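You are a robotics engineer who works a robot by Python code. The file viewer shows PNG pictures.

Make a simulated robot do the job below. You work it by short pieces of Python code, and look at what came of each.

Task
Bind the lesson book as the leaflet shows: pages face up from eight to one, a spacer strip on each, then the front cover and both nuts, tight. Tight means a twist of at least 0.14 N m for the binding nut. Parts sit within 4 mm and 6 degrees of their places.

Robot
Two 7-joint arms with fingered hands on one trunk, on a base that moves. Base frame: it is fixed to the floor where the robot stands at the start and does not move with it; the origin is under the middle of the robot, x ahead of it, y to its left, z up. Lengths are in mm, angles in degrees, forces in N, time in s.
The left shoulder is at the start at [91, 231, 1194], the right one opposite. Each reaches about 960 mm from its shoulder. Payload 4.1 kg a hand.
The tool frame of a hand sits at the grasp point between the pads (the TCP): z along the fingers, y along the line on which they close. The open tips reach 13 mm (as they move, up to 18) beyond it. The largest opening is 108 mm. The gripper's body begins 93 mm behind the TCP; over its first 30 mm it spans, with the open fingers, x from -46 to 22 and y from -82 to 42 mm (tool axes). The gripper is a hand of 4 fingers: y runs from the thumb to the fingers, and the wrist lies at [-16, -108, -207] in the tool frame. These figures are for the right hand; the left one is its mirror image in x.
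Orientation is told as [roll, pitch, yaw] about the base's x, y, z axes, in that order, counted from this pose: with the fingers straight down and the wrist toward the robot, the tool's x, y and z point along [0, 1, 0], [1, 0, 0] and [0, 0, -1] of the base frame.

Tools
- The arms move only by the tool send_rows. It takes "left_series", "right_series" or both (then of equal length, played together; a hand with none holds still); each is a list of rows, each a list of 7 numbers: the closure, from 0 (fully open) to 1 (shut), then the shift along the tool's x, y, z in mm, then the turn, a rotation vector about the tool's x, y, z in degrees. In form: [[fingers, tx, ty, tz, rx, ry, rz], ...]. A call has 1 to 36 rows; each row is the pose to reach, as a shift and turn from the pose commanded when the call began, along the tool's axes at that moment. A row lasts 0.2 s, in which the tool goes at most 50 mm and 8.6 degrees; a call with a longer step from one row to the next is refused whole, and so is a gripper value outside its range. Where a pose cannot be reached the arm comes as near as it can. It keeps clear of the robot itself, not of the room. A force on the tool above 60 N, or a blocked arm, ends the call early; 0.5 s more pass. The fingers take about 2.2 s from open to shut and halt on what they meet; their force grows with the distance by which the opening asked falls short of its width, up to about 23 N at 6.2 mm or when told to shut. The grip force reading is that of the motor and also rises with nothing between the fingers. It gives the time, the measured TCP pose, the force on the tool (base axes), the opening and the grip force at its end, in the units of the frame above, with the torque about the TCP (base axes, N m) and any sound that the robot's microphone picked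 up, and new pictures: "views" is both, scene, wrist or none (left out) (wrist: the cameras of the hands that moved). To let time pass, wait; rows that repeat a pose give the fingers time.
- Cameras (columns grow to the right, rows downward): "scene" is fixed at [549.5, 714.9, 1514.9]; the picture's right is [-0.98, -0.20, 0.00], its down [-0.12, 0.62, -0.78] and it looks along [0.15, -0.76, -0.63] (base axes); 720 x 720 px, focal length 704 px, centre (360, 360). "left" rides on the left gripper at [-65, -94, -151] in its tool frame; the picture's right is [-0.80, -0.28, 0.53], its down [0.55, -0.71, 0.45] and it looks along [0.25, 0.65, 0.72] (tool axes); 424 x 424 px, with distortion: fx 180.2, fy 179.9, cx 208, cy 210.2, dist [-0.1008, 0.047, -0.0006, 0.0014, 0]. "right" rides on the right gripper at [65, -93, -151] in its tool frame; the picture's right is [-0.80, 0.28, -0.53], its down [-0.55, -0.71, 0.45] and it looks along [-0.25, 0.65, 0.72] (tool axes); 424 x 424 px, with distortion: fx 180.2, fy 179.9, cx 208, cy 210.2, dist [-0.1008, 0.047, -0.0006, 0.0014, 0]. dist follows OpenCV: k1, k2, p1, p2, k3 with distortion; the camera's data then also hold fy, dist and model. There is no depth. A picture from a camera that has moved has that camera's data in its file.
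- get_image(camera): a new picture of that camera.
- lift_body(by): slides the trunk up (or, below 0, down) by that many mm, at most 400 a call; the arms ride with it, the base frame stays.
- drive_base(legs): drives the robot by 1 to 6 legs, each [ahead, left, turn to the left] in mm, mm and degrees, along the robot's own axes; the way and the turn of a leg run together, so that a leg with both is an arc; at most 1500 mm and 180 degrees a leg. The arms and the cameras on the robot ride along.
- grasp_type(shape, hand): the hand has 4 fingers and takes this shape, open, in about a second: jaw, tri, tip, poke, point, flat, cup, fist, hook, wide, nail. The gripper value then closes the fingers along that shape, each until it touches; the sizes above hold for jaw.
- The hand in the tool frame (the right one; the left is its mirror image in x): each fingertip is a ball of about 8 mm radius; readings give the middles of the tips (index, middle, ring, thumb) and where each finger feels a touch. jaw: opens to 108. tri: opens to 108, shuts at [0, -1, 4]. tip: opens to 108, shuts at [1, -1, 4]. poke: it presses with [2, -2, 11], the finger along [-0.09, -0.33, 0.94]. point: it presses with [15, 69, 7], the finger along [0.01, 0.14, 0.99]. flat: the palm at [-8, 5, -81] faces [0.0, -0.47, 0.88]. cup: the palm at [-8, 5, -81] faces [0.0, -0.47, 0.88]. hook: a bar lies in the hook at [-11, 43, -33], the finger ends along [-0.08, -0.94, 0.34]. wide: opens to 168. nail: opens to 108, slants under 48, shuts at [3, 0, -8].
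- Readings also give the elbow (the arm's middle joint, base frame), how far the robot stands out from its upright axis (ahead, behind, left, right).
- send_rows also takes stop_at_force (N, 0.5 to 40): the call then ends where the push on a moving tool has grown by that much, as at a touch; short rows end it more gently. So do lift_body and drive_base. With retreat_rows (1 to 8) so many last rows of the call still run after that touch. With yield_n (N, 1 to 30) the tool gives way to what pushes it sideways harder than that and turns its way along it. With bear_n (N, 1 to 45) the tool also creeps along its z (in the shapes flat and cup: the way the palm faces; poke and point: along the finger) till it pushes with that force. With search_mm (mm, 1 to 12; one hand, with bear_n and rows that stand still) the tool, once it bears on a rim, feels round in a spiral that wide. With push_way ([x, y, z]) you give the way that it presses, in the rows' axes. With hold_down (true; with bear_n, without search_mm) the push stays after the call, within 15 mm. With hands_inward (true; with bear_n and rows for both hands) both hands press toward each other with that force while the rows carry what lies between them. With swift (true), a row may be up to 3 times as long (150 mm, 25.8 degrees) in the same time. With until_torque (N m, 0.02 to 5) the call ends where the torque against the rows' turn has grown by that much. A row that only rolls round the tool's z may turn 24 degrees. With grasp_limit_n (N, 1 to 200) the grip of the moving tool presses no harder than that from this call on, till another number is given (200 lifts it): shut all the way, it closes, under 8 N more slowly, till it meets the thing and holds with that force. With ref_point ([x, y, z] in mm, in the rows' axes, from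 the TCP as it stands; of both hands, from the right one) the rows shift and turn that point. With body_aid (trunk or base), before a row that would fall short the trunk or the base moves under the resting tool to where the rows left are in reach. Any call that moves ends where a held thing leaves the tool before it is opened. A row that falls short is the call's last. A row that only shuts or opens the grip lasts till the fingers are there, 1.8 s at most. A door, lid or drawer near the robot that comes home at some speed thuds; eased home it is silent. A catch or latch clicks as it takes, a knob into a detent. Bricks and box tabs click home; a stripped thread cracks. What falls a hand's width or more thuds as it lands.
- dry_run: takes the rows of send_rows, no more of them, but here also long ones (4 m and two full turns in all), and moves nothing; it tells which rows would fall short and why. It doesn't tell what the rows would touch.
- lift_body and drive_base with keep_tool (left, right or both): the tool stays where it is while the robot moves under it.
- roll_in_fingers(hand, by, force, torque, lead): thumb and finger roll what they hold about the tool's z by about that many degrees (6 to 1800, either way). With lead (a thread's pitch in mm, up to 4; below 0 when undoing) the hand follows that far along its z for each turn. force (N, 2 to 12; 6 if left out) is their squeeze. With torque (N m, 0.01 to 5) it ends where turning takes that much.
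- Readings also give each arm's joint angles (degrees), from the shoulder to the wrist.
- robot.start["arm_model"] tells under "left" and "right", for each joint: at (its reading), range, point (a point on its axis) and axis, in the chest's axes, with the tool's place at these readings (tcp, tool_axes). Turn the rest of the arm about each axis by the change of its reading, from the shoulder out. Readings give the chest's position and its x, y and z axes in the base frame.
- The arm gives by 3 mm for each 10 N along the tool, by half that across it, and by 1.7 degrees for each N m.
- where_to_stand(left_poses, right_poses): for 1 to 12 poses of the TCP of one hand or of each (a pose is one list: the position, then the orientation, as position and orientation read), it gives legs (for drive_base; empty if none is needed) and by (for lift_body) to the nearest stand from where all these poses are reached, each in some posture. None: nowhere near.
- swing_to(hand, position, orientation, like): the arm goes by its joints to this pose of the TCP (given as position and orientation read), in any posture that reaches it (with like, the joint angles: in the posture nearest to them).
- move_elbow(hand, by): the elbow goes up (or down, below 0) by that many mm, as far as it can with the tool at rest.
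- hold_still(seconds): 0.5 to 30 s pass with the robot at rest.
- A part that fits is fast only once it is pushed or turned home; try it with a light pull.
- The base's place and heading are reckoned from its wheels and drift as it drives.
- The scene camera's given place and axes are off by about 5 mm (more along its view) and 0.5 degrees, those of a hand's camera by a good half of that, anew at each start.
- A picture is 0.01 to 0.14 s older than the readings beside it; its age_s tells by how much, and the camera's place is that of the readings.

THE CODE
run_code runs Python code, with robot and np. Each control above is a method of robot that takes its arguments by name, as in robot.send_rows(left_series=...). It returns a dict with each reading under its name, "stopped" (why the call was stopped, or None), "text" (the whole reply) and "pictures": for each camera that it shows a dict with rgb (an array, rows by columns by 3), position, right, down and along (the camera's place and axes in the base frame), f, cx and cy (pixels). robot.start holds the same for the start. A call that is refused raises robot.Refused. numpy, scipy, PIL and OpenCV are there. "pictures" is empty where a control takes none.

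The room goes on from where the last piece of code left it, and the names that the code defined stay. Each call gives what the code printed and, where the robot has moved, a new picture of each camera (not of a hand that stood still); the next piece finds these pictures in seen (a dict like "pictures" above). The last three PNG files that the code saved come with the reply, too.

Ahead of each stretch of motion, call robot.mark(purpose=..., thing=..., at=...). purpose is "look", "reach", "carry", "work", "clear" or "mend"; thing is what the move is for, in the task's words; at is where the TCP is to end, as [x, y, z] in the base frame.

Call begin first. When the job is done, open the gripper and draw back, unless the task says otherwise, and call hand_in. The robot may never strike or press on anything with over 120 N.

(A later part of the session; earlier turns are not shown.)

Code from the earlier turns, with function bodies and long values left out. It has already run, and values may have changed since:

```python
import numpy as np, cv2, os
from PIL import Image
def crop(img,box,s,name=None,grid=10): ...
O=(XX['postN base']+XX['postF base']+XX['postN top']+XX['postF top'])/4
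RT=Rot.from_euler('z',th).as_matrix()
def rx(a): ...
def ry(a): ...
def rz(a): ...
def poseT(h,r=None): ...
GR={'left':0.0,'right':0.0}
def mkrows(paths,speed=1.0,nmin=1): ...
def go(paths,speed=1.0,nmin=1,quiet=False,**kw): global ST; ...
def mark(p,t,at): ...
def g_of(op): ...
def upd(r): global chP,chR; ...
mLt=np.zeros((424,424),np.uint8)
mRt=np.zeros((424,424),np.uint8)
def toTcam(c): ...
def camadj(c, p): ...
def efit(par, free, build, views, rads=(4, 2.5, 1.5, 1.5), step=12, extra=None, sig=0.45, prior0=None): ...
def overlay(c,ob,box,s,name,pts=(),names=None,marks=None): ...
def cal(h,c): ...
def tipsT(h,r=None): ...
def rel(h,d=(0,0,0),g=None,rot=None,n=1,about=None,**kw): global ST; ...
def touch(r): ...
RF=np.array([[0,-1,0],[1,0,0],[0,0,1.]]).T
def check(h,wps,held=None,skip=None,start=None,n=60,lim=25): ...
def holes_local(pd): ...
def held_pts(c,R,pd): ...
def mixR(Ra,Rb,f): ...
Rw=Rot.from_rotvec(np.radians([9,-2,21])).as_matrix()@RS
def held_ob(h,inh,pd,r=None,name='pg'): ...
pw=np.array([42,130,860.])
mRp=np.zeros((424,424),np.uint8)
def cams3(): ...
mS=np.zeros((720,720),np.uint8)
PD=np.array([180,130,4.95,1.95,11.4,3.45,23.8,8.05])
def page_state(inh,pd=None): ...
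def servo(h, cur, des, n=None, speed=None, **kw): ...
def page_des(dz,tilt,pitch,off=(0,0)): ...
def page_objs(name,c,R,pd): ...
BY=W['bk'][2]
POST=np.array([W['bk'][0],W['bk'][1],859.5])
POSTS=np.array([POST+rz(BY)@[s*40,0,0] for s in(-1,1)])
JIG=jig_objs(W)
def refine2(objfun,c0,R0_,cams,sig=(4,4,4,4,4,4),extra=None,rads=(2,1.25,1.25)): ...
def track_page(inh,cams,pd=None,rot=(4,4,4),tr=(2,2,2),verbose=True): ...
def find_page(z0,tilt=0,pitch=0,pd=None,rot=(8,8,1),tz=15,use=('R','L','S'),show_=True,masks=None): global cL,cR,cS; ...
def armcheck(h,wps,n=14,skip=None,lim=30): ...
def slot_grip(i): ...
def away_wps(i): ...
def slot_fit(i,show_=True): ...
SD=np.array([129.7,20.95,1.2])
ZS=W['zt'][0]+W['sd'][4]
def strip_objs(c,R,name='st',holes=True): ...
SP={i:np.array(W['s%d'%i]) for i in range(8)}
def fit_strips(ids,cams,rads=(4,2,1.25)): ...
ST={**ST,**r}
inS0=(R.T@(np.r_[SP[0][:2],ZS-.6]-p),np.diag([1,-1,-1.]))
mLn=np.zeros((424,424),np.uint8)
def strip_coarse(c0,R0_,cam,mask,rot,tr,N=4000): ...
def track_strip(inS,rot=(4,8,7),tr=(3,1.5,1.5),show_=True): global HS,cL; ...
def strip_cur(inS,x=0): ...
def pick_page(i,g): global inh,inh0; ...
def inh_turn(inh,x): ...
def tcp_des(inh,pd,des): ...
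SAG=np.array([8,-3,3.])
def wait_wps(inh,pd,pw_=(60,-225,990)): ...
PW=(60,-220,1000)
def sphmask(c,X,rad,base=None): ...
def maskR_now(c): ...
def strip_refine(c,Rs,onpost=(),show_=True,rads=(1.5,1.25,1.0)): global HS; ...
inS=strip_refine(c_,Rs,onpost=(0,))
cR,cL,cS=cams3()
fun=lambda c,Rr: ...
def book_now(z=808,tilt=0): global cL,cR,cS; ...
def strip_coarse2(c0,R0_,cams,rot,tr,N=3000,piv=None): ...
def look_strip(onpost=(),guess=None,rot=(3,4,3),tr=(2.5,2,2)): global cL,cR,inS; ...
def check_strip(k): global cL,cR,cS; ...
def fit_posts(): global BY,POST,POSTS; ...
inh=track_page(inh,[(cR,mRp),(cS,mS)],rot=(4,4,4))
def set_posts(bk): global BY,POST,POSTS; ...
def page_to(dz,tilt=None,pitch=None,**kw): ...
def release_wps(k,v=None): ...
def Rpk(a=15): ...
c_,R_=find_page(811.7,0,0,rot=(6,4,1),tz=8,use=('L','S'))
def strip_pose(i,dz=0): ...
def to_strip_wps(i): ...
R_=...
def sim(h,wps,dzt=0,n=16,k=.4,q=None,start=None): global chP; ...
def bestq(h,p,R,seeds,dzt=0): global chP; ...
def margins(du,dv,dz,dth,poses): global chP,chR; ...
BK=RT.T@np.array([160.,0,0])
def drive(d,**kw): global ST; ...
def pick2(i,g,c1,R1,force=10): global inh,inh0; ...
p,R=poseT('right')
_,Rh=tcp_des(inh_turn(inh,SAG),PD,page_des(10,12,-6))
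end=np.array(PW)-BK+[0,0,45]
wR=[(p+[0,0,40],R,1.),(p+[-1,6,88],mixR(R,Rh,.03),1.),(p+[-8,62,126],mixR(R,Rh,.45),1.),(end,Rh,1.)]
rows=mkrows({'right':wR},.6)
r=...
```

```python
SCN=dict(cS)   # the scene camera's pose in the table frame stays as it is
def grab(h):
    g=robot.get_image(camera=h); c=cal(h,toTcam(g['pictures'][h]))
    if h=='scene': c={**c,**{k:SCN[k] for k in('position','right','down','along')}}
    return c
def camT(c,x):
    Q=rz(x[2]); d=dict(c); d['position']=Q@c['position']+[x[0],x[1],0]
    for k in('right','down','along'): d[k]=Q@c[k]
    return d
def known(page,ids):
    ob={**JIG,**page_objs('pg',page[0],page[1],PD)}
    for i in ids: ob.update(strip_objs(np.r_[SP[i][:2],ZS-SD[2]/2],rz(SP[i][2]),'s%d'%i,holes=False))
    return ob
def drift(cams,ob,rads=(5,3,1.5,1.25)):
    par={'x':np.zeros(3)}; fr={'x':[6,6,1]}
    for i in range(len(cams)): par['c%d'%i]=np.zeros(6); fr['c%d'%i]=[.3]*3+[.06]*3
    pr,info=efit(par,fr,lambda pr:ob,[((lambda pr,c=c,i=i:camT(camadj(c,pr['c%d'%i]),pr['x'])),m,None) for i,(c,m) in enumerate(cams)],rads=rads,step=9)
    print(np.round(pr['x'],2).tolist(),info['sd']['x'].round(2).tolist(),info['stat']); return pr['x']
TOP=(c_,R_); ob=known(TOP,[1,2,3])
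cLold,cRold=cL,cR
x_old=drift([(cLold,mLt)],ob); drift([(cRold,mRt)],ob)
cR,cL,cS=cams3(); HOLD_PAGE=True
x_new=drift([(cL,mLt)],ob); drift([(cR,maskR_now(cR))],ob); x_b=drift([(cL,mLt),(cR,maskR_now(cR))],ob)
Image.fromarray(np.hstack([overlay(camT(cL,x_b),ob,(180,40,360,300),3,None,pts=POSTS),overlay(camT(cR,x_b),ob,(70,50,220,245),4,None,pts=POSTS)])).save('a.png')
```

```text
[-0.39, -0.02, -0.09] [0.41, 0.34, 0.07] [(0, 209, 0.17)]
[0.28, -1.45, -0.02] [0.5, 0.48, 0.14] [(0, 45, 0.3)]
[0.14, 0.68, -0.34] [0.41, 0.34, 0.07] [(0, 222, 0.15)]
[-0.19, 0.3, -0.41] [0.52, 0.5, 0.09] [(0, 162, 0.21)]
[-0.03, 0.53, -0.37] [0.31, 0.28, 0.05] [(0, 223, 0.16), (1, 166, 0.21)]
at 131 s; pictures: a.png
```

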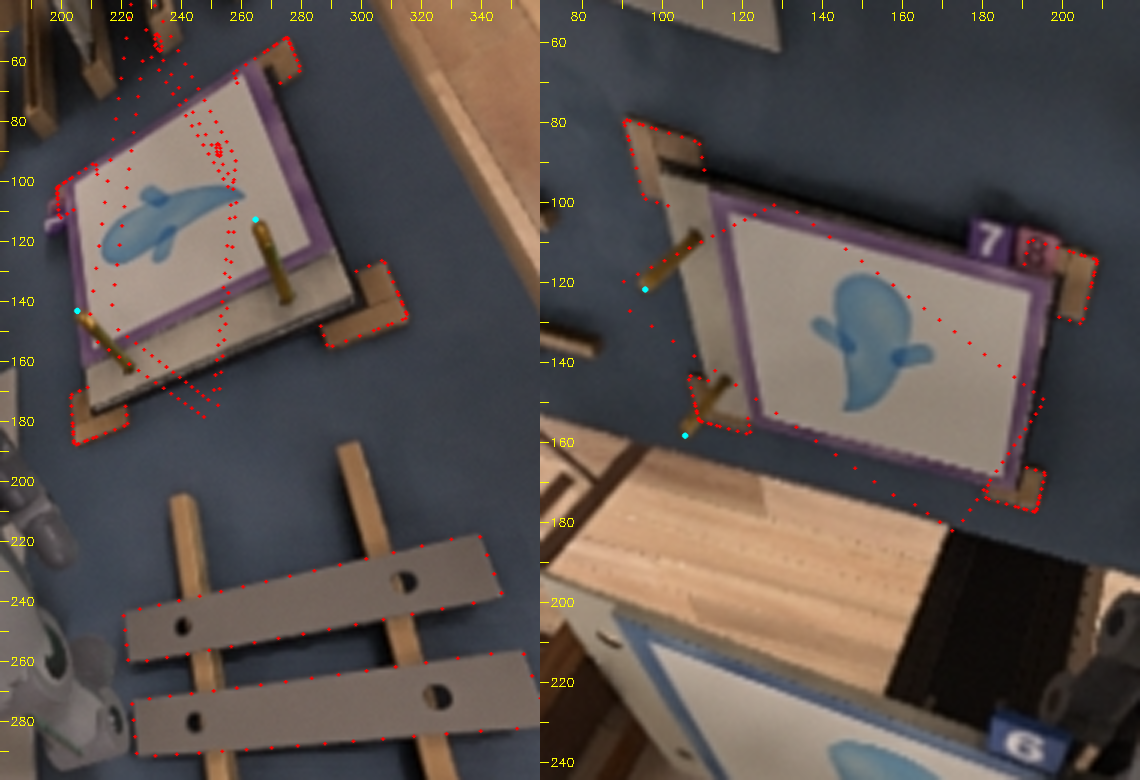

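```python
def flat_page(k,cams,pd=None):
    pd=PD if pd is None else pd
    Rp=rz(BY)@RF; c=np.r_[POST[:2],805.7+5*k+pd[3]/2]-Rp@holes_local(pd).mean(0)
    c,Rp,info=refine2(lambda c,Rr:page_objs('pg',c,Rr,pd),c,Rp,cams,sig=(2,2,.5,.2,.2,1.5),rads=(3,1.5,1.25)); print(c,info['stat']); return c,Rp
TOP=flat_page(1,[(cLold,mLt),(SCN,mS)]); ob=known(TOP,[1,2,3])
x_old=drift([(cLold,mLt)],ob); x_new=drift([(cL,mLt)],ob); drift([(cR,maskR_now(cR))],ob); x_b=drift([(cL,mLt),(cR,maskR_now(cR))],ob)
def apply_drift(x):
    global O,RT
    Q=rz(x[2]); RT2=RT@Q.T; O=O-RT2@np.array([x[0],x[1],0]); RT=RT2; upd(ST)
x=(x_b+x_new)/2-x_old*.7; print(x); apply_drift(x)
cR,cL,cS=cams3(); drift([(cL,mLt),(cR,maskR_now(cR))],ob)
bk=fit_posts()
Image.fromarray(np.hstack([overlay(cL,ob,(180,40,360,300),3,None,pts=POSTS),overlay(cR,ob,(70,50,220,245),4,None,pts=POSTS)])).save('a.png')
```

```text
[  0.5 -78.1 810.6] [(0, 191, 0.18), (1, 76, 0.15)]
[-0.24, -0.02, -0.06] [0.41, 0.33, 0.07] [(0, 291, 0.16)]
[0.21, 0.67, -0.32] [0.41, 0.33, 0.06] [(0, 295, 0.16)]
[-0.39, 0.3, -0.4] [0.49, 0.47, 0.08] [(0, 268, 0.15)]
[-0.09, 0.53, -0.36] [0.29, 0.26, 0.05] [(0, 296, 0.16), (1, 267, 0.16)]
[ 0.2  0.6 -0.3]
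[-0.29, -0.09, -0.06] [0.29, 0.26, 0.05] [(0, 294, 0.15), (1, 269, 0.16)]
posts [-2.33, -0.35, 0.88] [0.19, 0.27, 0.25] was [-2.42, -0.19, 0.32] [(0, 83, 0.17), (1, 83, 0.19)]
at 131 s; pictures: a.png
```

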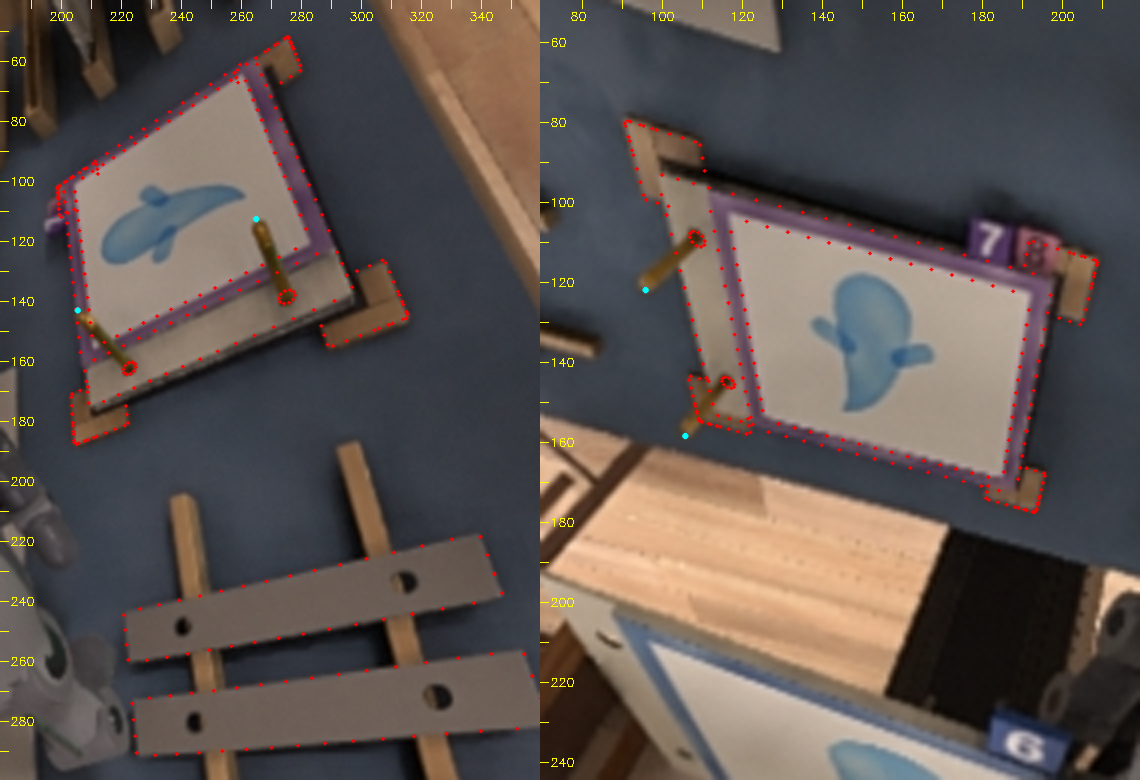

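```python
set_posts([-2.1,-.45,.65])
inh=track_page(inh_turn(inh,SAG),[(cR,mRp),(cS,mS)],rot=(10,8,14)); page_state(inh)
ob=fit_strips([1,2],[(cL,mLt)])
p,R=poseT('right'); _,Rh=tcp_des(inh,PD,page_des(10,14,-6))
wL=to_strip_wps(1); wR=[(np.array(PW,float),Rh,1.)]
check('left',wL); check('right',wR,held_pts(*inh,PD)); armcheck('right',wR)
rows=mkrows({'right':wR,'left':wL},.5); print(robot.dry_run(**rows)['text'][:100])
overlay(cS,held_ob('right',inh,PD),(380,160,560,300),5,'a.png');
```

```text
turn in hand [4.6 2.  4.7] grip on page [56.6 49.9  2. ] [(0, 169, 0.15), (1, 137, 0.14)]
holes-posts N [ 10.9 -84.8 166.4] F [ 10.9 -83.9 169.8] tilt 6.8 pitch -2.4 yaw 1.3
{1: array([-13. , 133.3,   0.7]), 2: array([-13.2, 169.5,   0.2])} [(0, 66, 0.06)]
clear: {('hand', 'table'): (11.8, np.float64(1.0), 1)}
clear: {}
arm: {} end q [  55.   64.  -71.   73.  -57.  104. -113.]
every row is in reach
left fingertips at the last pose, as now bent (base frame): [[662.0, 87.0, 838
at 131 s; pictures: scene, a.png
```

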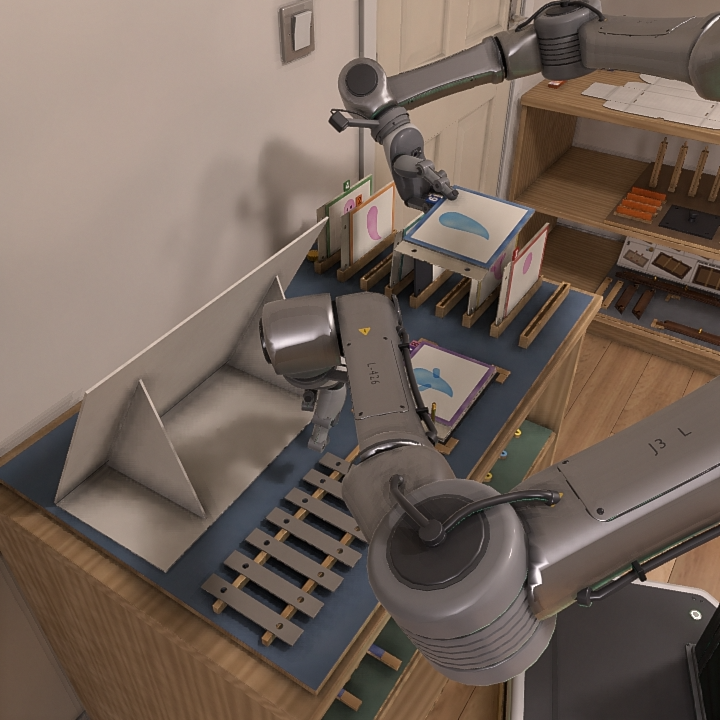

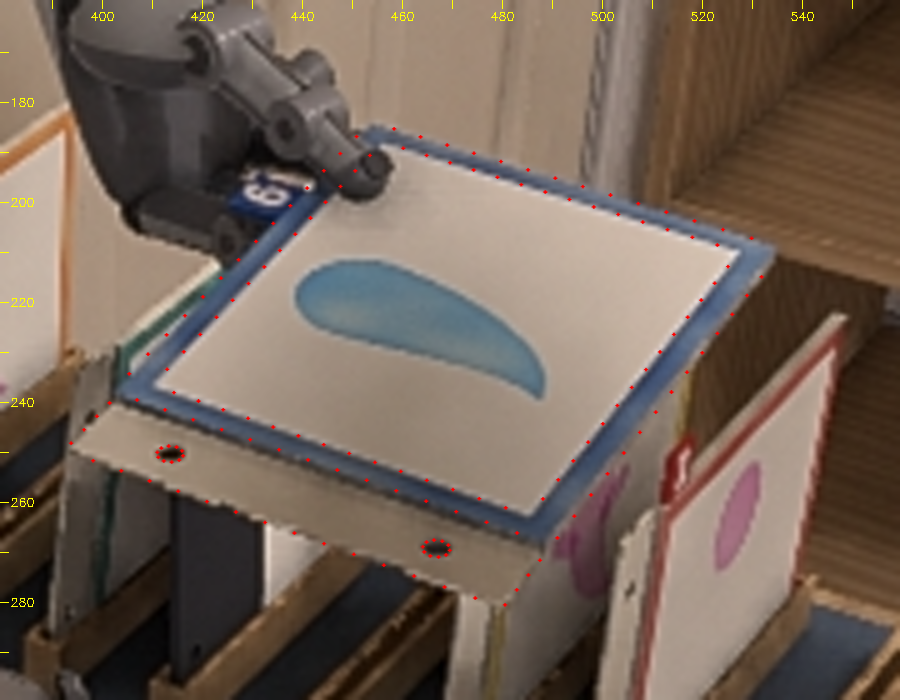

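```python
t,Rt=strip_pose(1)
mark('reach','spacer strip',t)
r=go({'right':wR,'left':wL},speed=.5)
def grip_strip(i,force=4):
    global inS,inS0
    t,Rt=strip_pose(i)
    r=go({'left':[(t,Rt,GR['left'])]},speed=.2,stop_at_force=4); touch(r)
    if r['stopped']: return r
    r=rel('left',g=1.0,hold=3,grasp_limit_n=force); print(r['left_touch'],r['left_fingertips'])
    p,R=poseT('left'); inS0=(R.T@(np.r_[SP[i][:2],ZS-SD[2]/2]-p),R.T@rz(SP[i][2])); inS=inS0
    return r
r=grip_strip(1)
cL=grab('left'); overlay(cL,strip_objs(*strip_cur(inS)),(140,190,290,310),6,'a.png');
```

```text
t 133.6 stopped: None
right T [  60.5 -220.2 1000.4] ori [-70.3, 73.8, -112.3] F [-0.1, 0.6, -1.3] M [-0.02, -0.02, -0.01] open 1.5 gf 10.0 q [55.0, 64.7, -70.3, 74.1, -57.6, 104.0, -112.4]
left T [-15.9 131.7 831.5] ori [-11.0, 0.3, -109.4] F [-0.1, -0.1, 0.4] M [-0.02, 0.01, -0.04] open 25.1 gf 0.0 q [53.2, 38.7, -64.5, 94.7, 99.5, -69.1, -51.2]
t 135.3 stopped: stopped in row 4 (left hand): the force on the tool changed by as much as was asked; the commanded pose now lies on the row's line, as far along as the tool got
left T [-16.4 130.  813.7] ori [-11.0, 0.3, -109.3] F [-0.7, -0.4, 0.5] M [0.01, 0.04, 0.03] open 25.2 gf 0.0 q [52.2, 37.6, -65.0, 93.0, 98.5, -68.5, -52.4]
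   right_touch [[8.0, -0.8, 4.7], [-10.4, 1.3, 4.6], None, [1.4, -5.6, 2.6]]
at 135 s; pictures: scene, right, left, a.png
```

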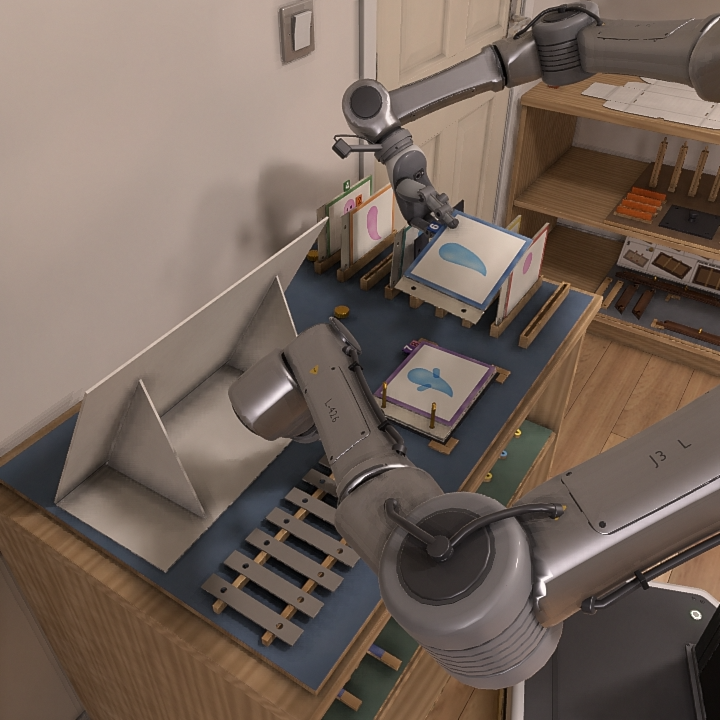

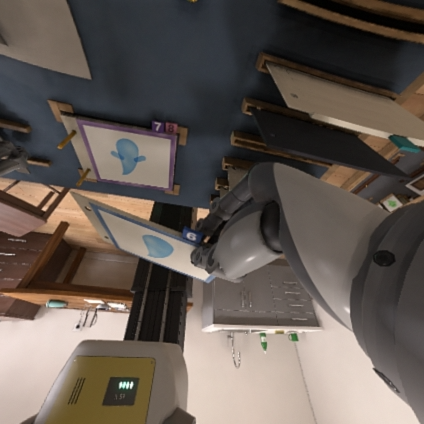

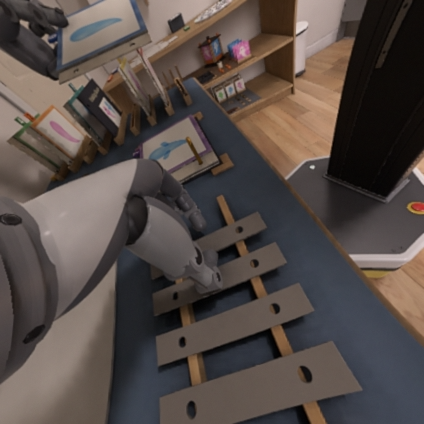

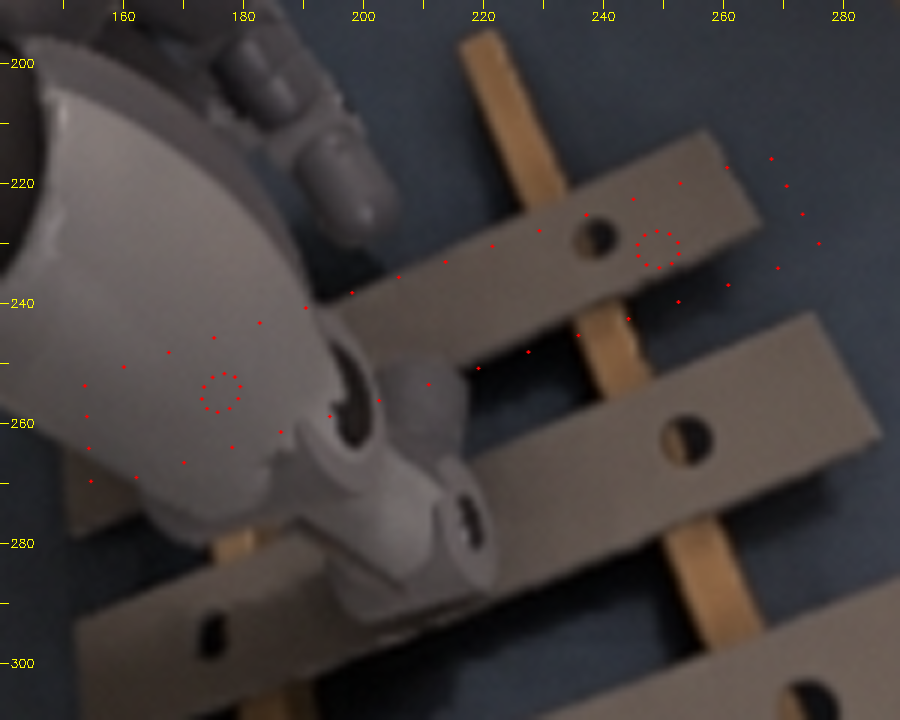

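```python
print(ST['left_fingertips'],ST['left_touch'],tipsT('left'))
ob=fit_strips([1,2,3],[(cL,mLn)])
overlay(cL,ob,(140,190,310,330),6,'a.png',pts=tipsT('left')[[0,3]]);
```

```text
[[-1.6, 21.2, -7.3], [8.8, -4.1, -50.8], [26.2, -7.7, -60.1], [0.4, -21.3, -8.4]] [[3.2, 9.1, 0.0], None, None, [4.1, -12.0, -1.2]] [[-15.7 108.8 821.1]
 [  1.7 134.6 861.9]
 [ 20.4 138.9 867.7]
 [-15.3 151.3 822. ]]
{1: array([-12.3, 133.3,   1.1]), 2: array([-12.6, 169.9,   0.5]), 3: array([-12.9, 207.9,   0.3])} [(0, 81, 0.11)]
at 135 s; pictures: a.png
```

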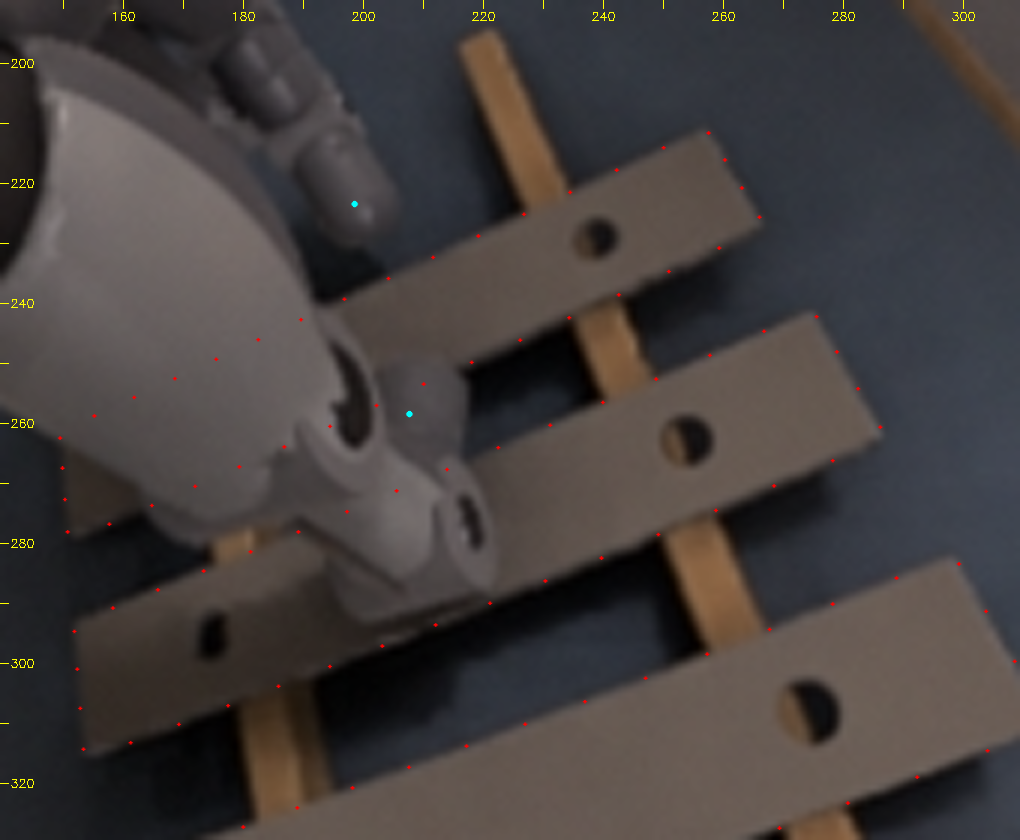

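```python
r=rel('left',g=1.0,hold=3,grasp_limit_n=4); print(r['left_touch'],r['left_fingertips'])
cL=grab('left'); ob=fit_strips([1,2],[(cL,mLn)])
p,R=poseT('left'); inS0=(R.T@(np.r_[SP[1][:2],ZS-SD[2]/2]-p),R.T@rz(SP[1][2])); inS=inS0; print(inS0)
overlay(cL,ob,(140,190,310,330),6,'a.png',pts=tipsT('left')[[0,3]]);
```

```text
t 137.2 stopped: None
left T [-16.2 130.  814.2] ori [-11.0, 0.3, -109.3] F [0.4, 0.4, 1.7] M [0.0, 0.02, 0.01] open 13.7 gf 3.9 q [52.2, 37.6, -65.0, 92.9, 98.6, -68.5, -52.4]
[[0.9, 10.2, -1.0], None, None, [2.9, -10.3, -0.7]] [[-2.3, 13.8, -6.7], [9.3, -4.5, -59.4], [26.7, -6.9, -66.8], [-1.5, -16.7, -7.7]]
{1: array([-12.3, 130.1,   1.6]), 2: array([-12.5, 170. ,   0.5])} [(0, 47, 0.17)]
(array([ 3.7,  0. , -1.6]), array([[ 1. ,  0. , -0.2],
       [ 0. , -1. , -0. ],
       [-0.2,  0. , -1. ]]))
at 137 s; pictures: scene, left, a.png
```

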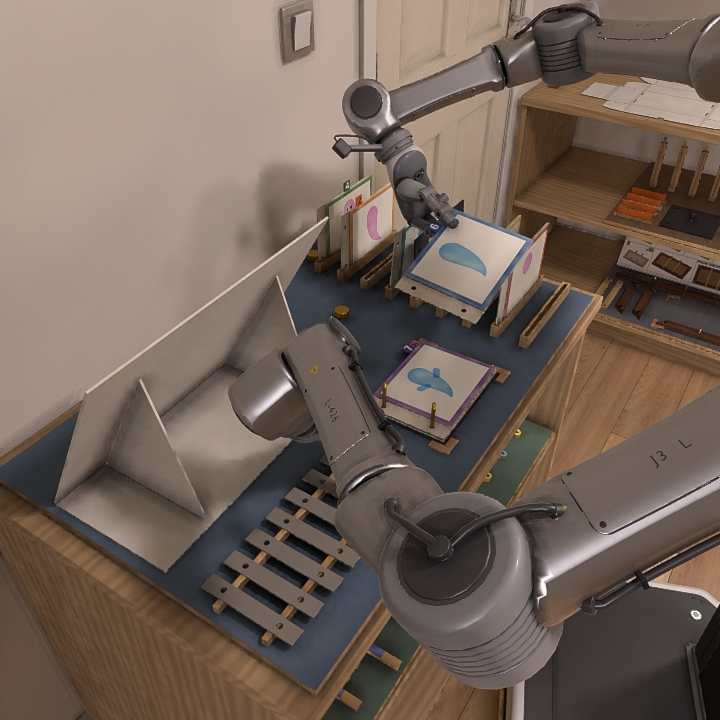

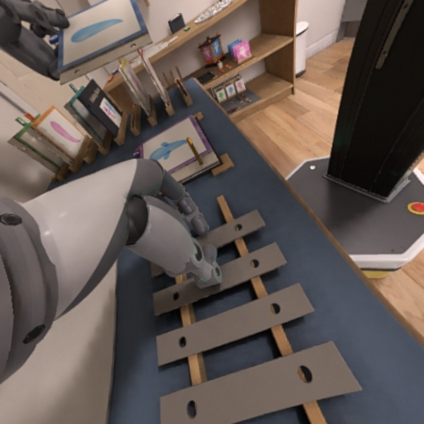

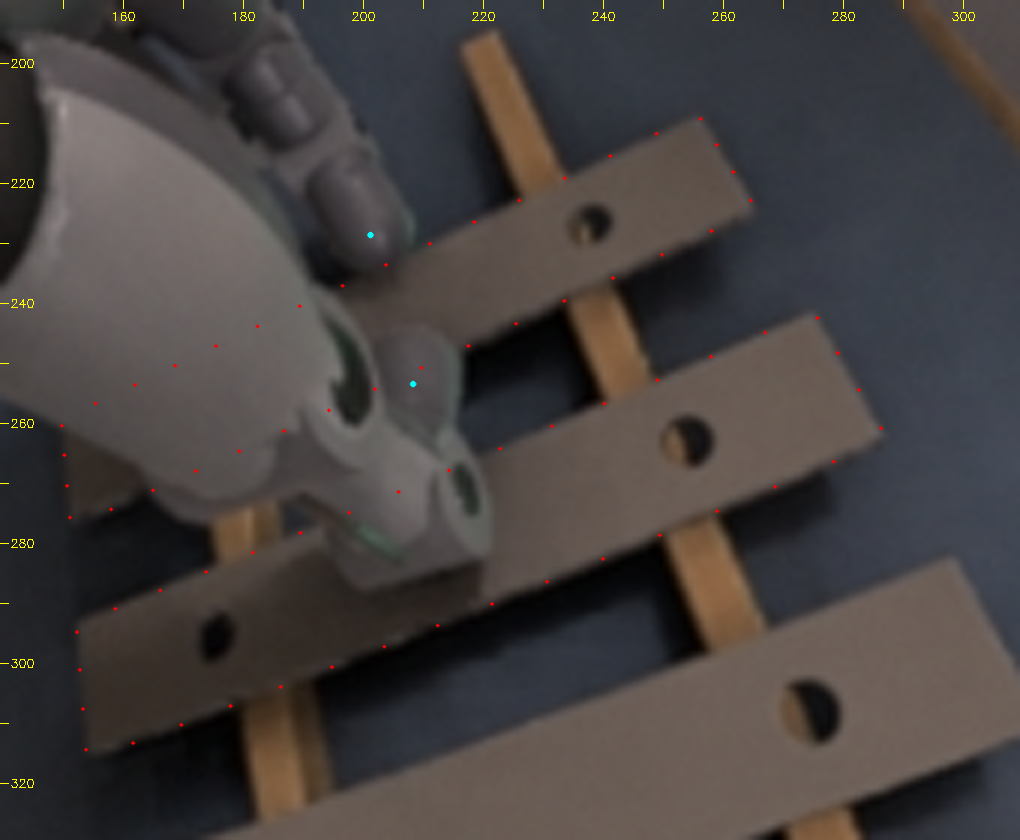

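```python
def strip_tcp(inS,dz,pitch=0,off=(0,0)):
    Rs=rz(BY)@ry(pitch); Rt=Rs@inS[1].T; return POST+[off[0],off[1],dz]-Rt@inS[0],Rt
def carry_strip_wps(dz=16):
    p,R=poseT('left'); t,Rt=strip_tcp(inS,dz)
    return [(p+[0,0,16],R,1.),(np.array([p[0]+(t[0]-p[0])*.3,p[1]-(p[1]-t[1])*.25,t[2]-14]),mixR(R,Rt,.3),1.),(t+[0,32,3],Rt,1.),(t,Rt,1.)]
wL=carry_strip_wps(); check('left',wL); armcheck('left',wL)
mark('carry','spacer strip',wL[-1][0])
r=go({'left':wL},speed=.3); print(r['left_touch'],r['left_fingertips'])
look_strip(rot=(5,14,4))
```

```text
clear: {('hand', 'table'): (-4.0, np.float64(0.0), 1), ('hand', 'postN'): (19.2, np.float64(1.0), 0)}
arm: {} end q [ 59.  28. -67.  99.  94. -67. -35.]
t 140.5 stopped: None
left T [ -5.3   0.2 874. ] ori [-11.0, 0.2, -110.3] F [-1.2, 0.2, 0.0] M [0.0, 0.01, -0.01] open 12.9 gf 4.0 q [58.6, 28.4, -67.0, 99.6, 93.6, -66.7, -34.7]
[[2.0, 10.9, -0.3], None, None, [4.3, -10.1, -1.4]] [[-1.8, 14.8, -6.7], [9.3, -4.5, -59.4], [26.7, -6.9, -66.8], [-1.5, -16.7, -7.7]]
in hand [ 3.  -0.1 -1. ] [ 3.  -4.1 -0.8] holes-posts N [ 0.   1.5 12. ] F [-0.2  0.1 17.8] pitch -4.1 [(0, 76, 0.18), (1, 89, 0.16)] sd [0.2 0.2 0.3 0.9 0.4 0.3]
at 140 s; pictures: scene, left, a.png
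```

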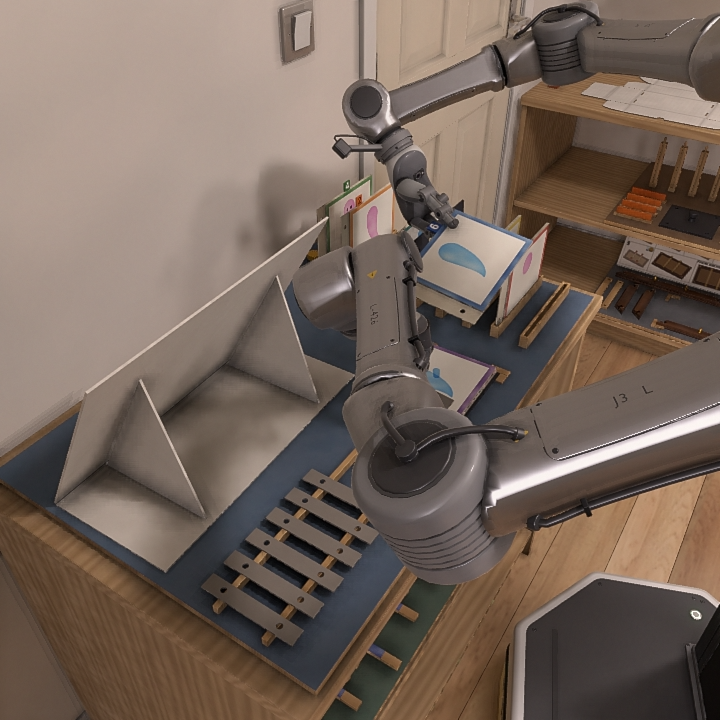

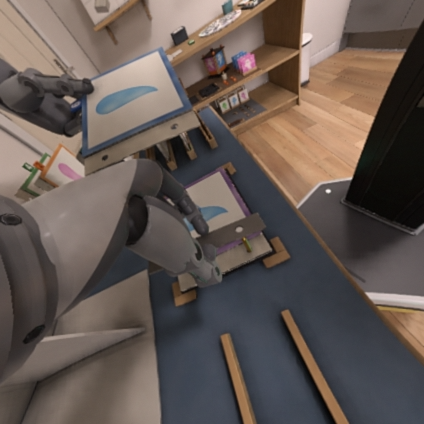

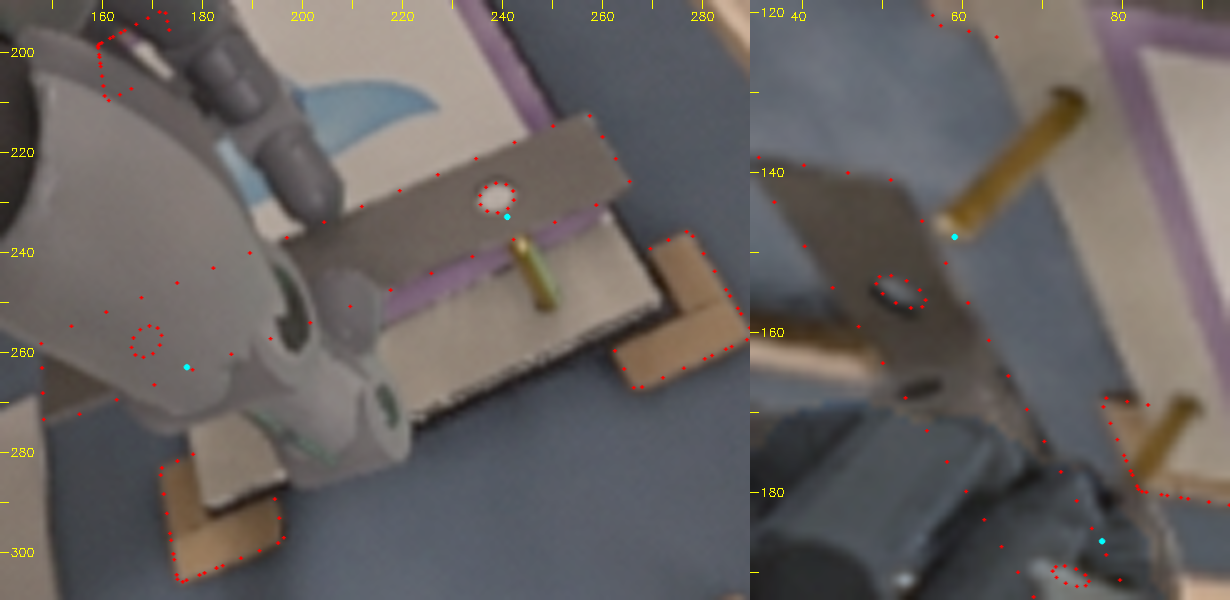

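```python
def strip_to(dz,pitch=None,off=(0,0),**kw):
    c,Rs=strip_cur(inS); p0=-np.degrees(np.arcsin(Rs[2,0])); roll=np.degrees(np.arcsin(Rs[2,1]))
    return servo('left',(c,Rs),(POST+[off[0],off[1],dz],rz(BY)@ry(p0 if pitch is None else pitch)@rx(roll)),**kw)
r=strip_to(4.5,-2.5,n=3)
look_strip(rot=(2,3,2),tr=(1.5,1.5,1.5))
```

```text
t 141.7 stopped: None
left T [ -6.1  -1.  865.5] ori [-12.6, 0.4, -109.3] F [-0.4, 0.1, -0.3] M [-0.03, 0.03, 0.04] open 12.9 gf 3.9 q [58.1, 27.5, -67.3, 97.6, 94.1, -66.9, -34.8]
in hand [ 3.8 -0.3  0.8] [ 1.8 -4.6 -0.8] holes-posts N [-0.5 -0.1  2.3] F [-0.6 -0.   6.5] pitch -3.0 [(0, 74, 0.16), (1, 81, 0.21)] sd [0.2 0.2 0.3 1.  0.4 0.3]
at 142 s; pictures: scene, left, a.png
```

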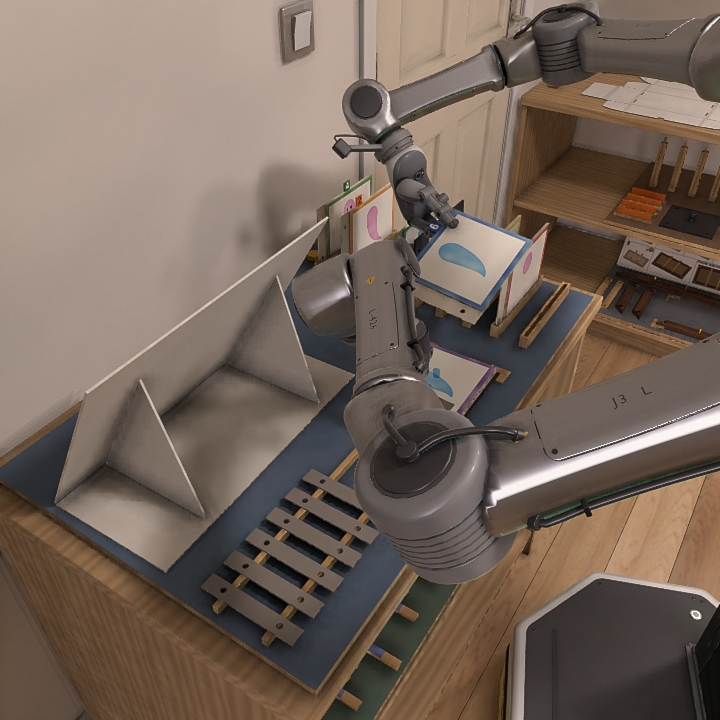

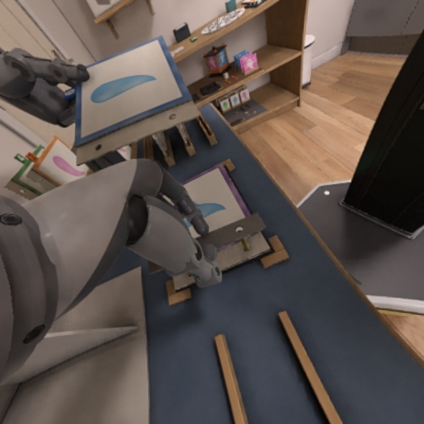

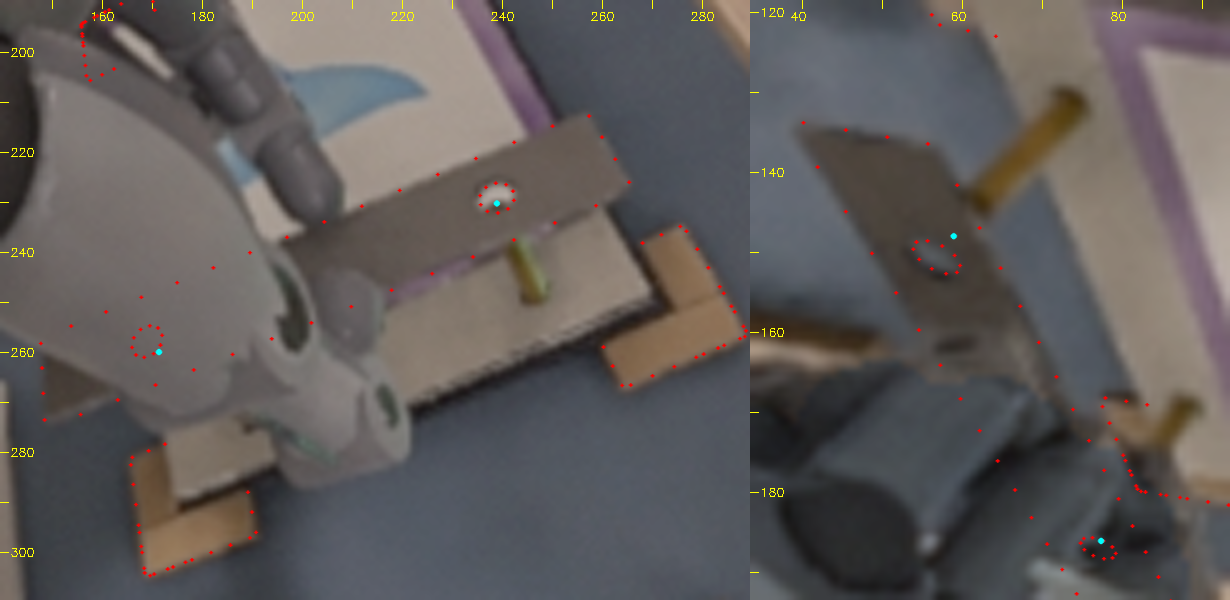

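```python
r=rel('left',(.6,0,-15),n=5)
look_strip(rot=(3,6,2),tr=(1.5,1.5,2))
```

```text
t 143.2 stopped: None
left T [ -5.7  -0.8 851.4] ori [-12.8, 0.2, -109.4] F [-1.6, 0.0, 3.3] M [0.01, 0.0, 0.0] open 11.9 gf 4.5 q [57.3, 26.7, -67.7, 95.9, 93.8, -66.6, -36.2]
in hand [ 3.7  0.  -0.3] [ 1.2 -1.2 -1.1] holes-posts N [ 0.1 -0.1 -8.2] F [ 0.1 -0.4 -9. ] pitch 0.6 [(0, 70, 0.14), (1, 74, 0.18)] sd [0.2 0.2 0.4 1.  0.5 0.3]
at 143 s; pictures: scene, left, a.png
```

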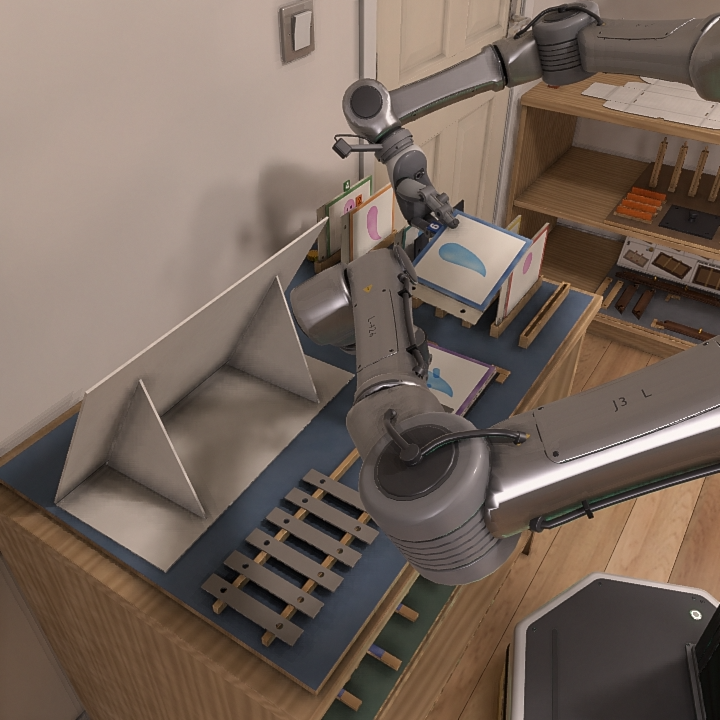

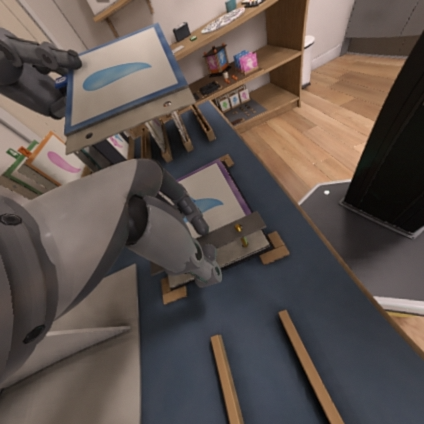

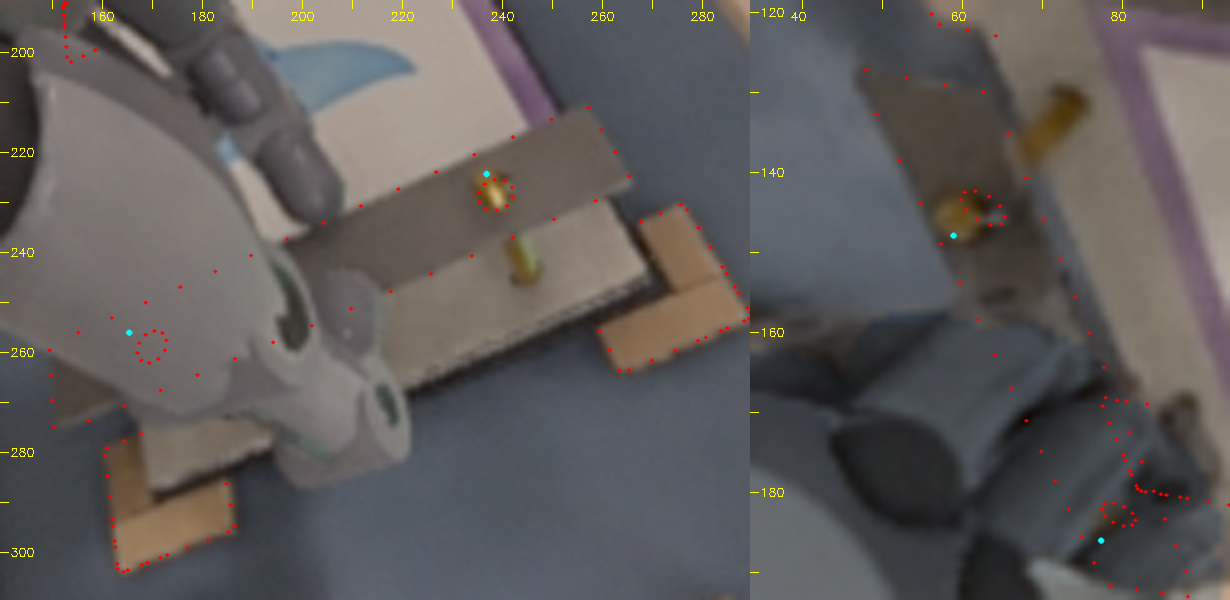

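```python
r=rel('left',(-.8,0,-11),n=3,stop_at_force=4)
def strip_release(nxt_pw=None):
    p,R=poseT('left'); g=g_of(30); t=np.array(pw if nxt_pw is None else nxt_pw,float)
    r=rel('left',g=g)
    mark('clear','spacer strip',t)
    w=[(p+[0,2,22],R,g),(p+[8,45,36],mixR(R,Rw,.25),g),(t,Rw,g)]
    return go({'left':w},speed=.55)
if not r['stopped']:
    r=strip_release(); check_strip(1)
```

```text
t 144.6 stopped: stopped in row 3 (left hand): the force on the tool changed by as much as was asked; the commanded pose now lies on the row's line, as far along as the tool got
left T [ -5.5  -1.  839.6] ori [-12.8, 0.2, -109.4] F [1.0, 1.2, 0.8] M [-0.03, -0.01, -0.04] open 13.4 gf 3.7 q [56.6, 26.2, -68.1, 94.9, 93.3, -66.2, -37.1]
at 145 s; pictures: scene, left
```

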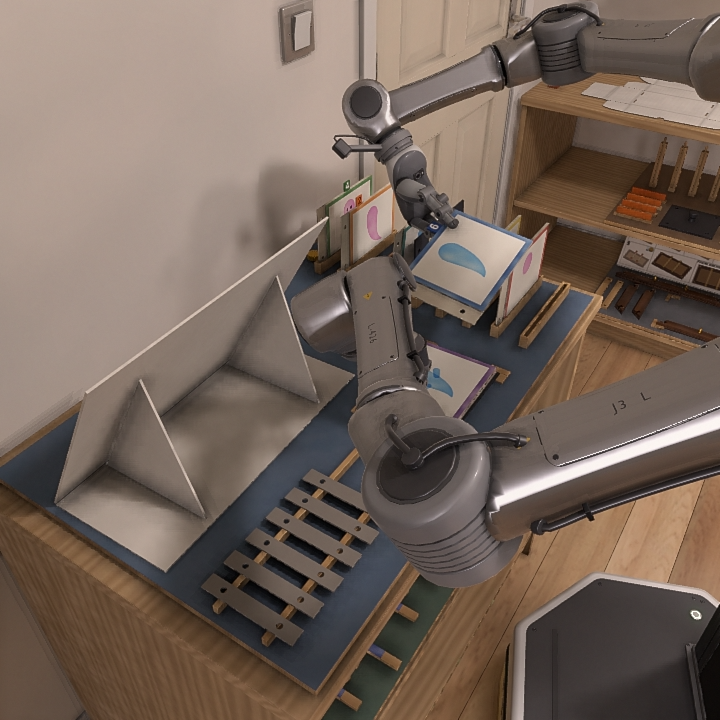

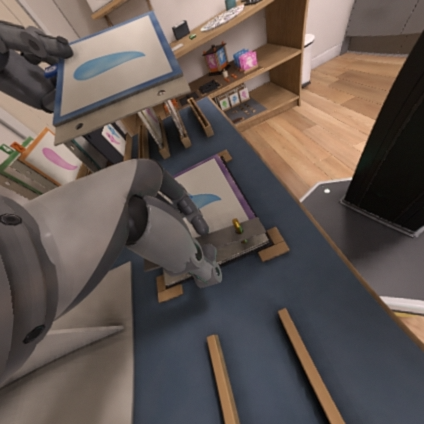

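```python
r=strip_release(); check_strip(1)
```

```text
t 146.3 stopped: None
left T [ -7.1   1.5 839.5] ori [-12.8, 0.2, -109.4] F [-0.3, -0.3, 0.7] M [-0.02, 0.0, 0.02] open 30.4 gf 0.1 q [56.5, 26.3, -68.1, 95.0, 93.2, -66.2, -37.1]
t 148.6 stopped: None
left T [ 42.  128.  860.9] ori [3.9, 8.3, -89.6] F [1.1, 0.0, 0.1] M [-0.01, -0.01, -0.05] open 30.4 gf 0.1 q [54.3, 39.8, -67.4, 105.1, 70.6, -59.2, -20.5]
strip centre [ -1.9   0.9 811.2] ends z 810.7 811.8 [(0, 85, 0.17), (1, 92, 0.17)]
at 149 s; pictures: scene, left, a.png
```

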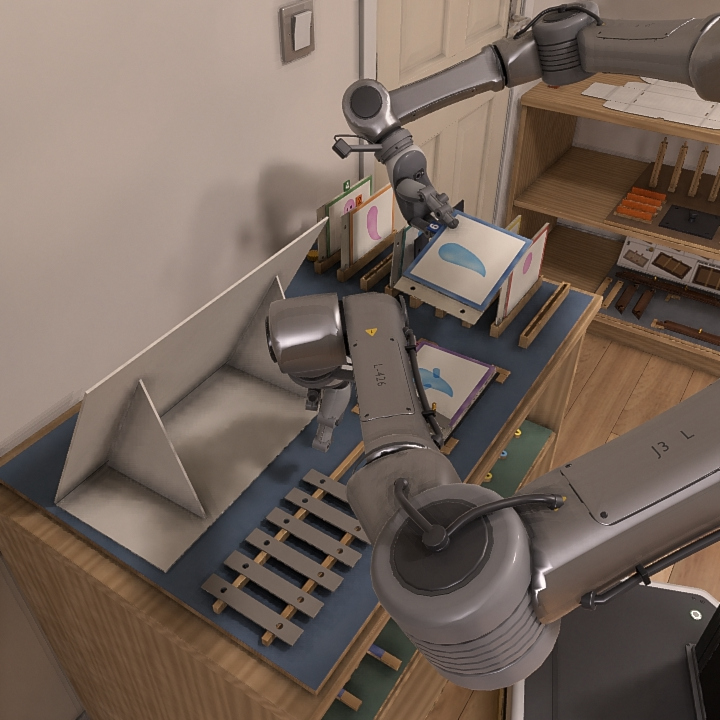

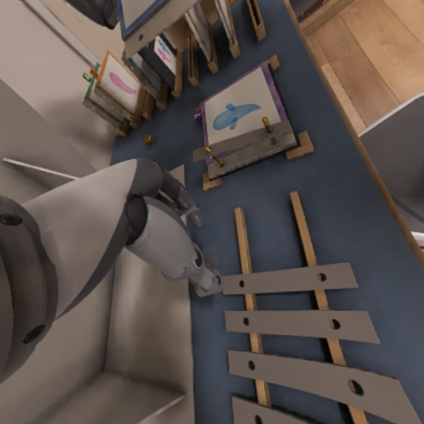

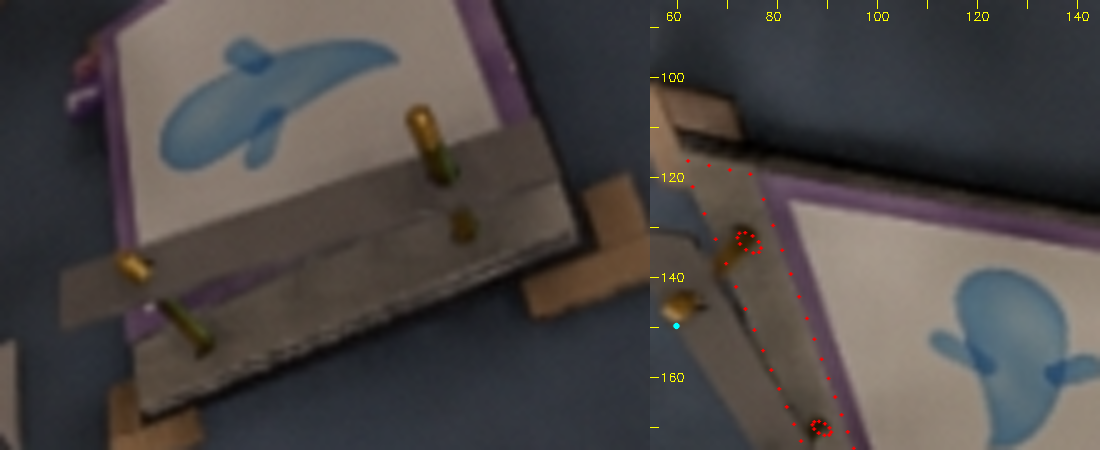

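```python
def find_strip(z,pitch,rot=(8,5,1),tz=5):
    global cR,cL,cS
    cR,cL,cS=cams3(); Rs=rz(BY)@ry(pitch); c0=np.r_[POST[:2],z]; cams=[(cL,mLt),(cR,maskR_now(cR))]
    c1,R1=strip_coarse2(c0,Rs,cams,rot,(1,1,tz)); c1,R1,info=refine2(lambda c,R_:strip_objs(c,R_,holes=False),c1,R1,cams,rads=(1.25,1))
    H=c1+np.array([[-40,0,0],[40,0,0]])@R1.T
    print('holes-posts',H[0]-POSTS[0],H[1]-POSTS[1],'pitch %.1f roll %.1f'%(-np.degrees(np.arcsin(R1[2,0])),np.degrees(np.arcsin(R1[2,1]))),info['stat']); return c1,R1
cs,Rs_=find_strip(841,-10)
def avg(h,n=8):
    cs=[grab(h) for _ in range(n)]; c=dict(cs[0]); c['rgb']=np.clip(255*(np.mean([x['rgb'] for x in cs],0)/255.)**.75,0,255).astype(np.uint8); return c
aL,aR=avg('left'),avg('right')
Image.fromarray(np.hstack([overlay(aL,strip_objs(cs,Rs_),(190,105,300,185),8,None,pts=POSTS),crop(aR['rgb'],(45,115,110,195),8,grid=0)])).save('a.png')
```

```text
holes-posts [  0.6   1.1 -25. ] [ -0.8   0.2 -10.3] pitch -10.6 roll 1.9 [(0, 87, 0.16), (1, 81, 0.18)]
at 149 s; pictures: a.png
```

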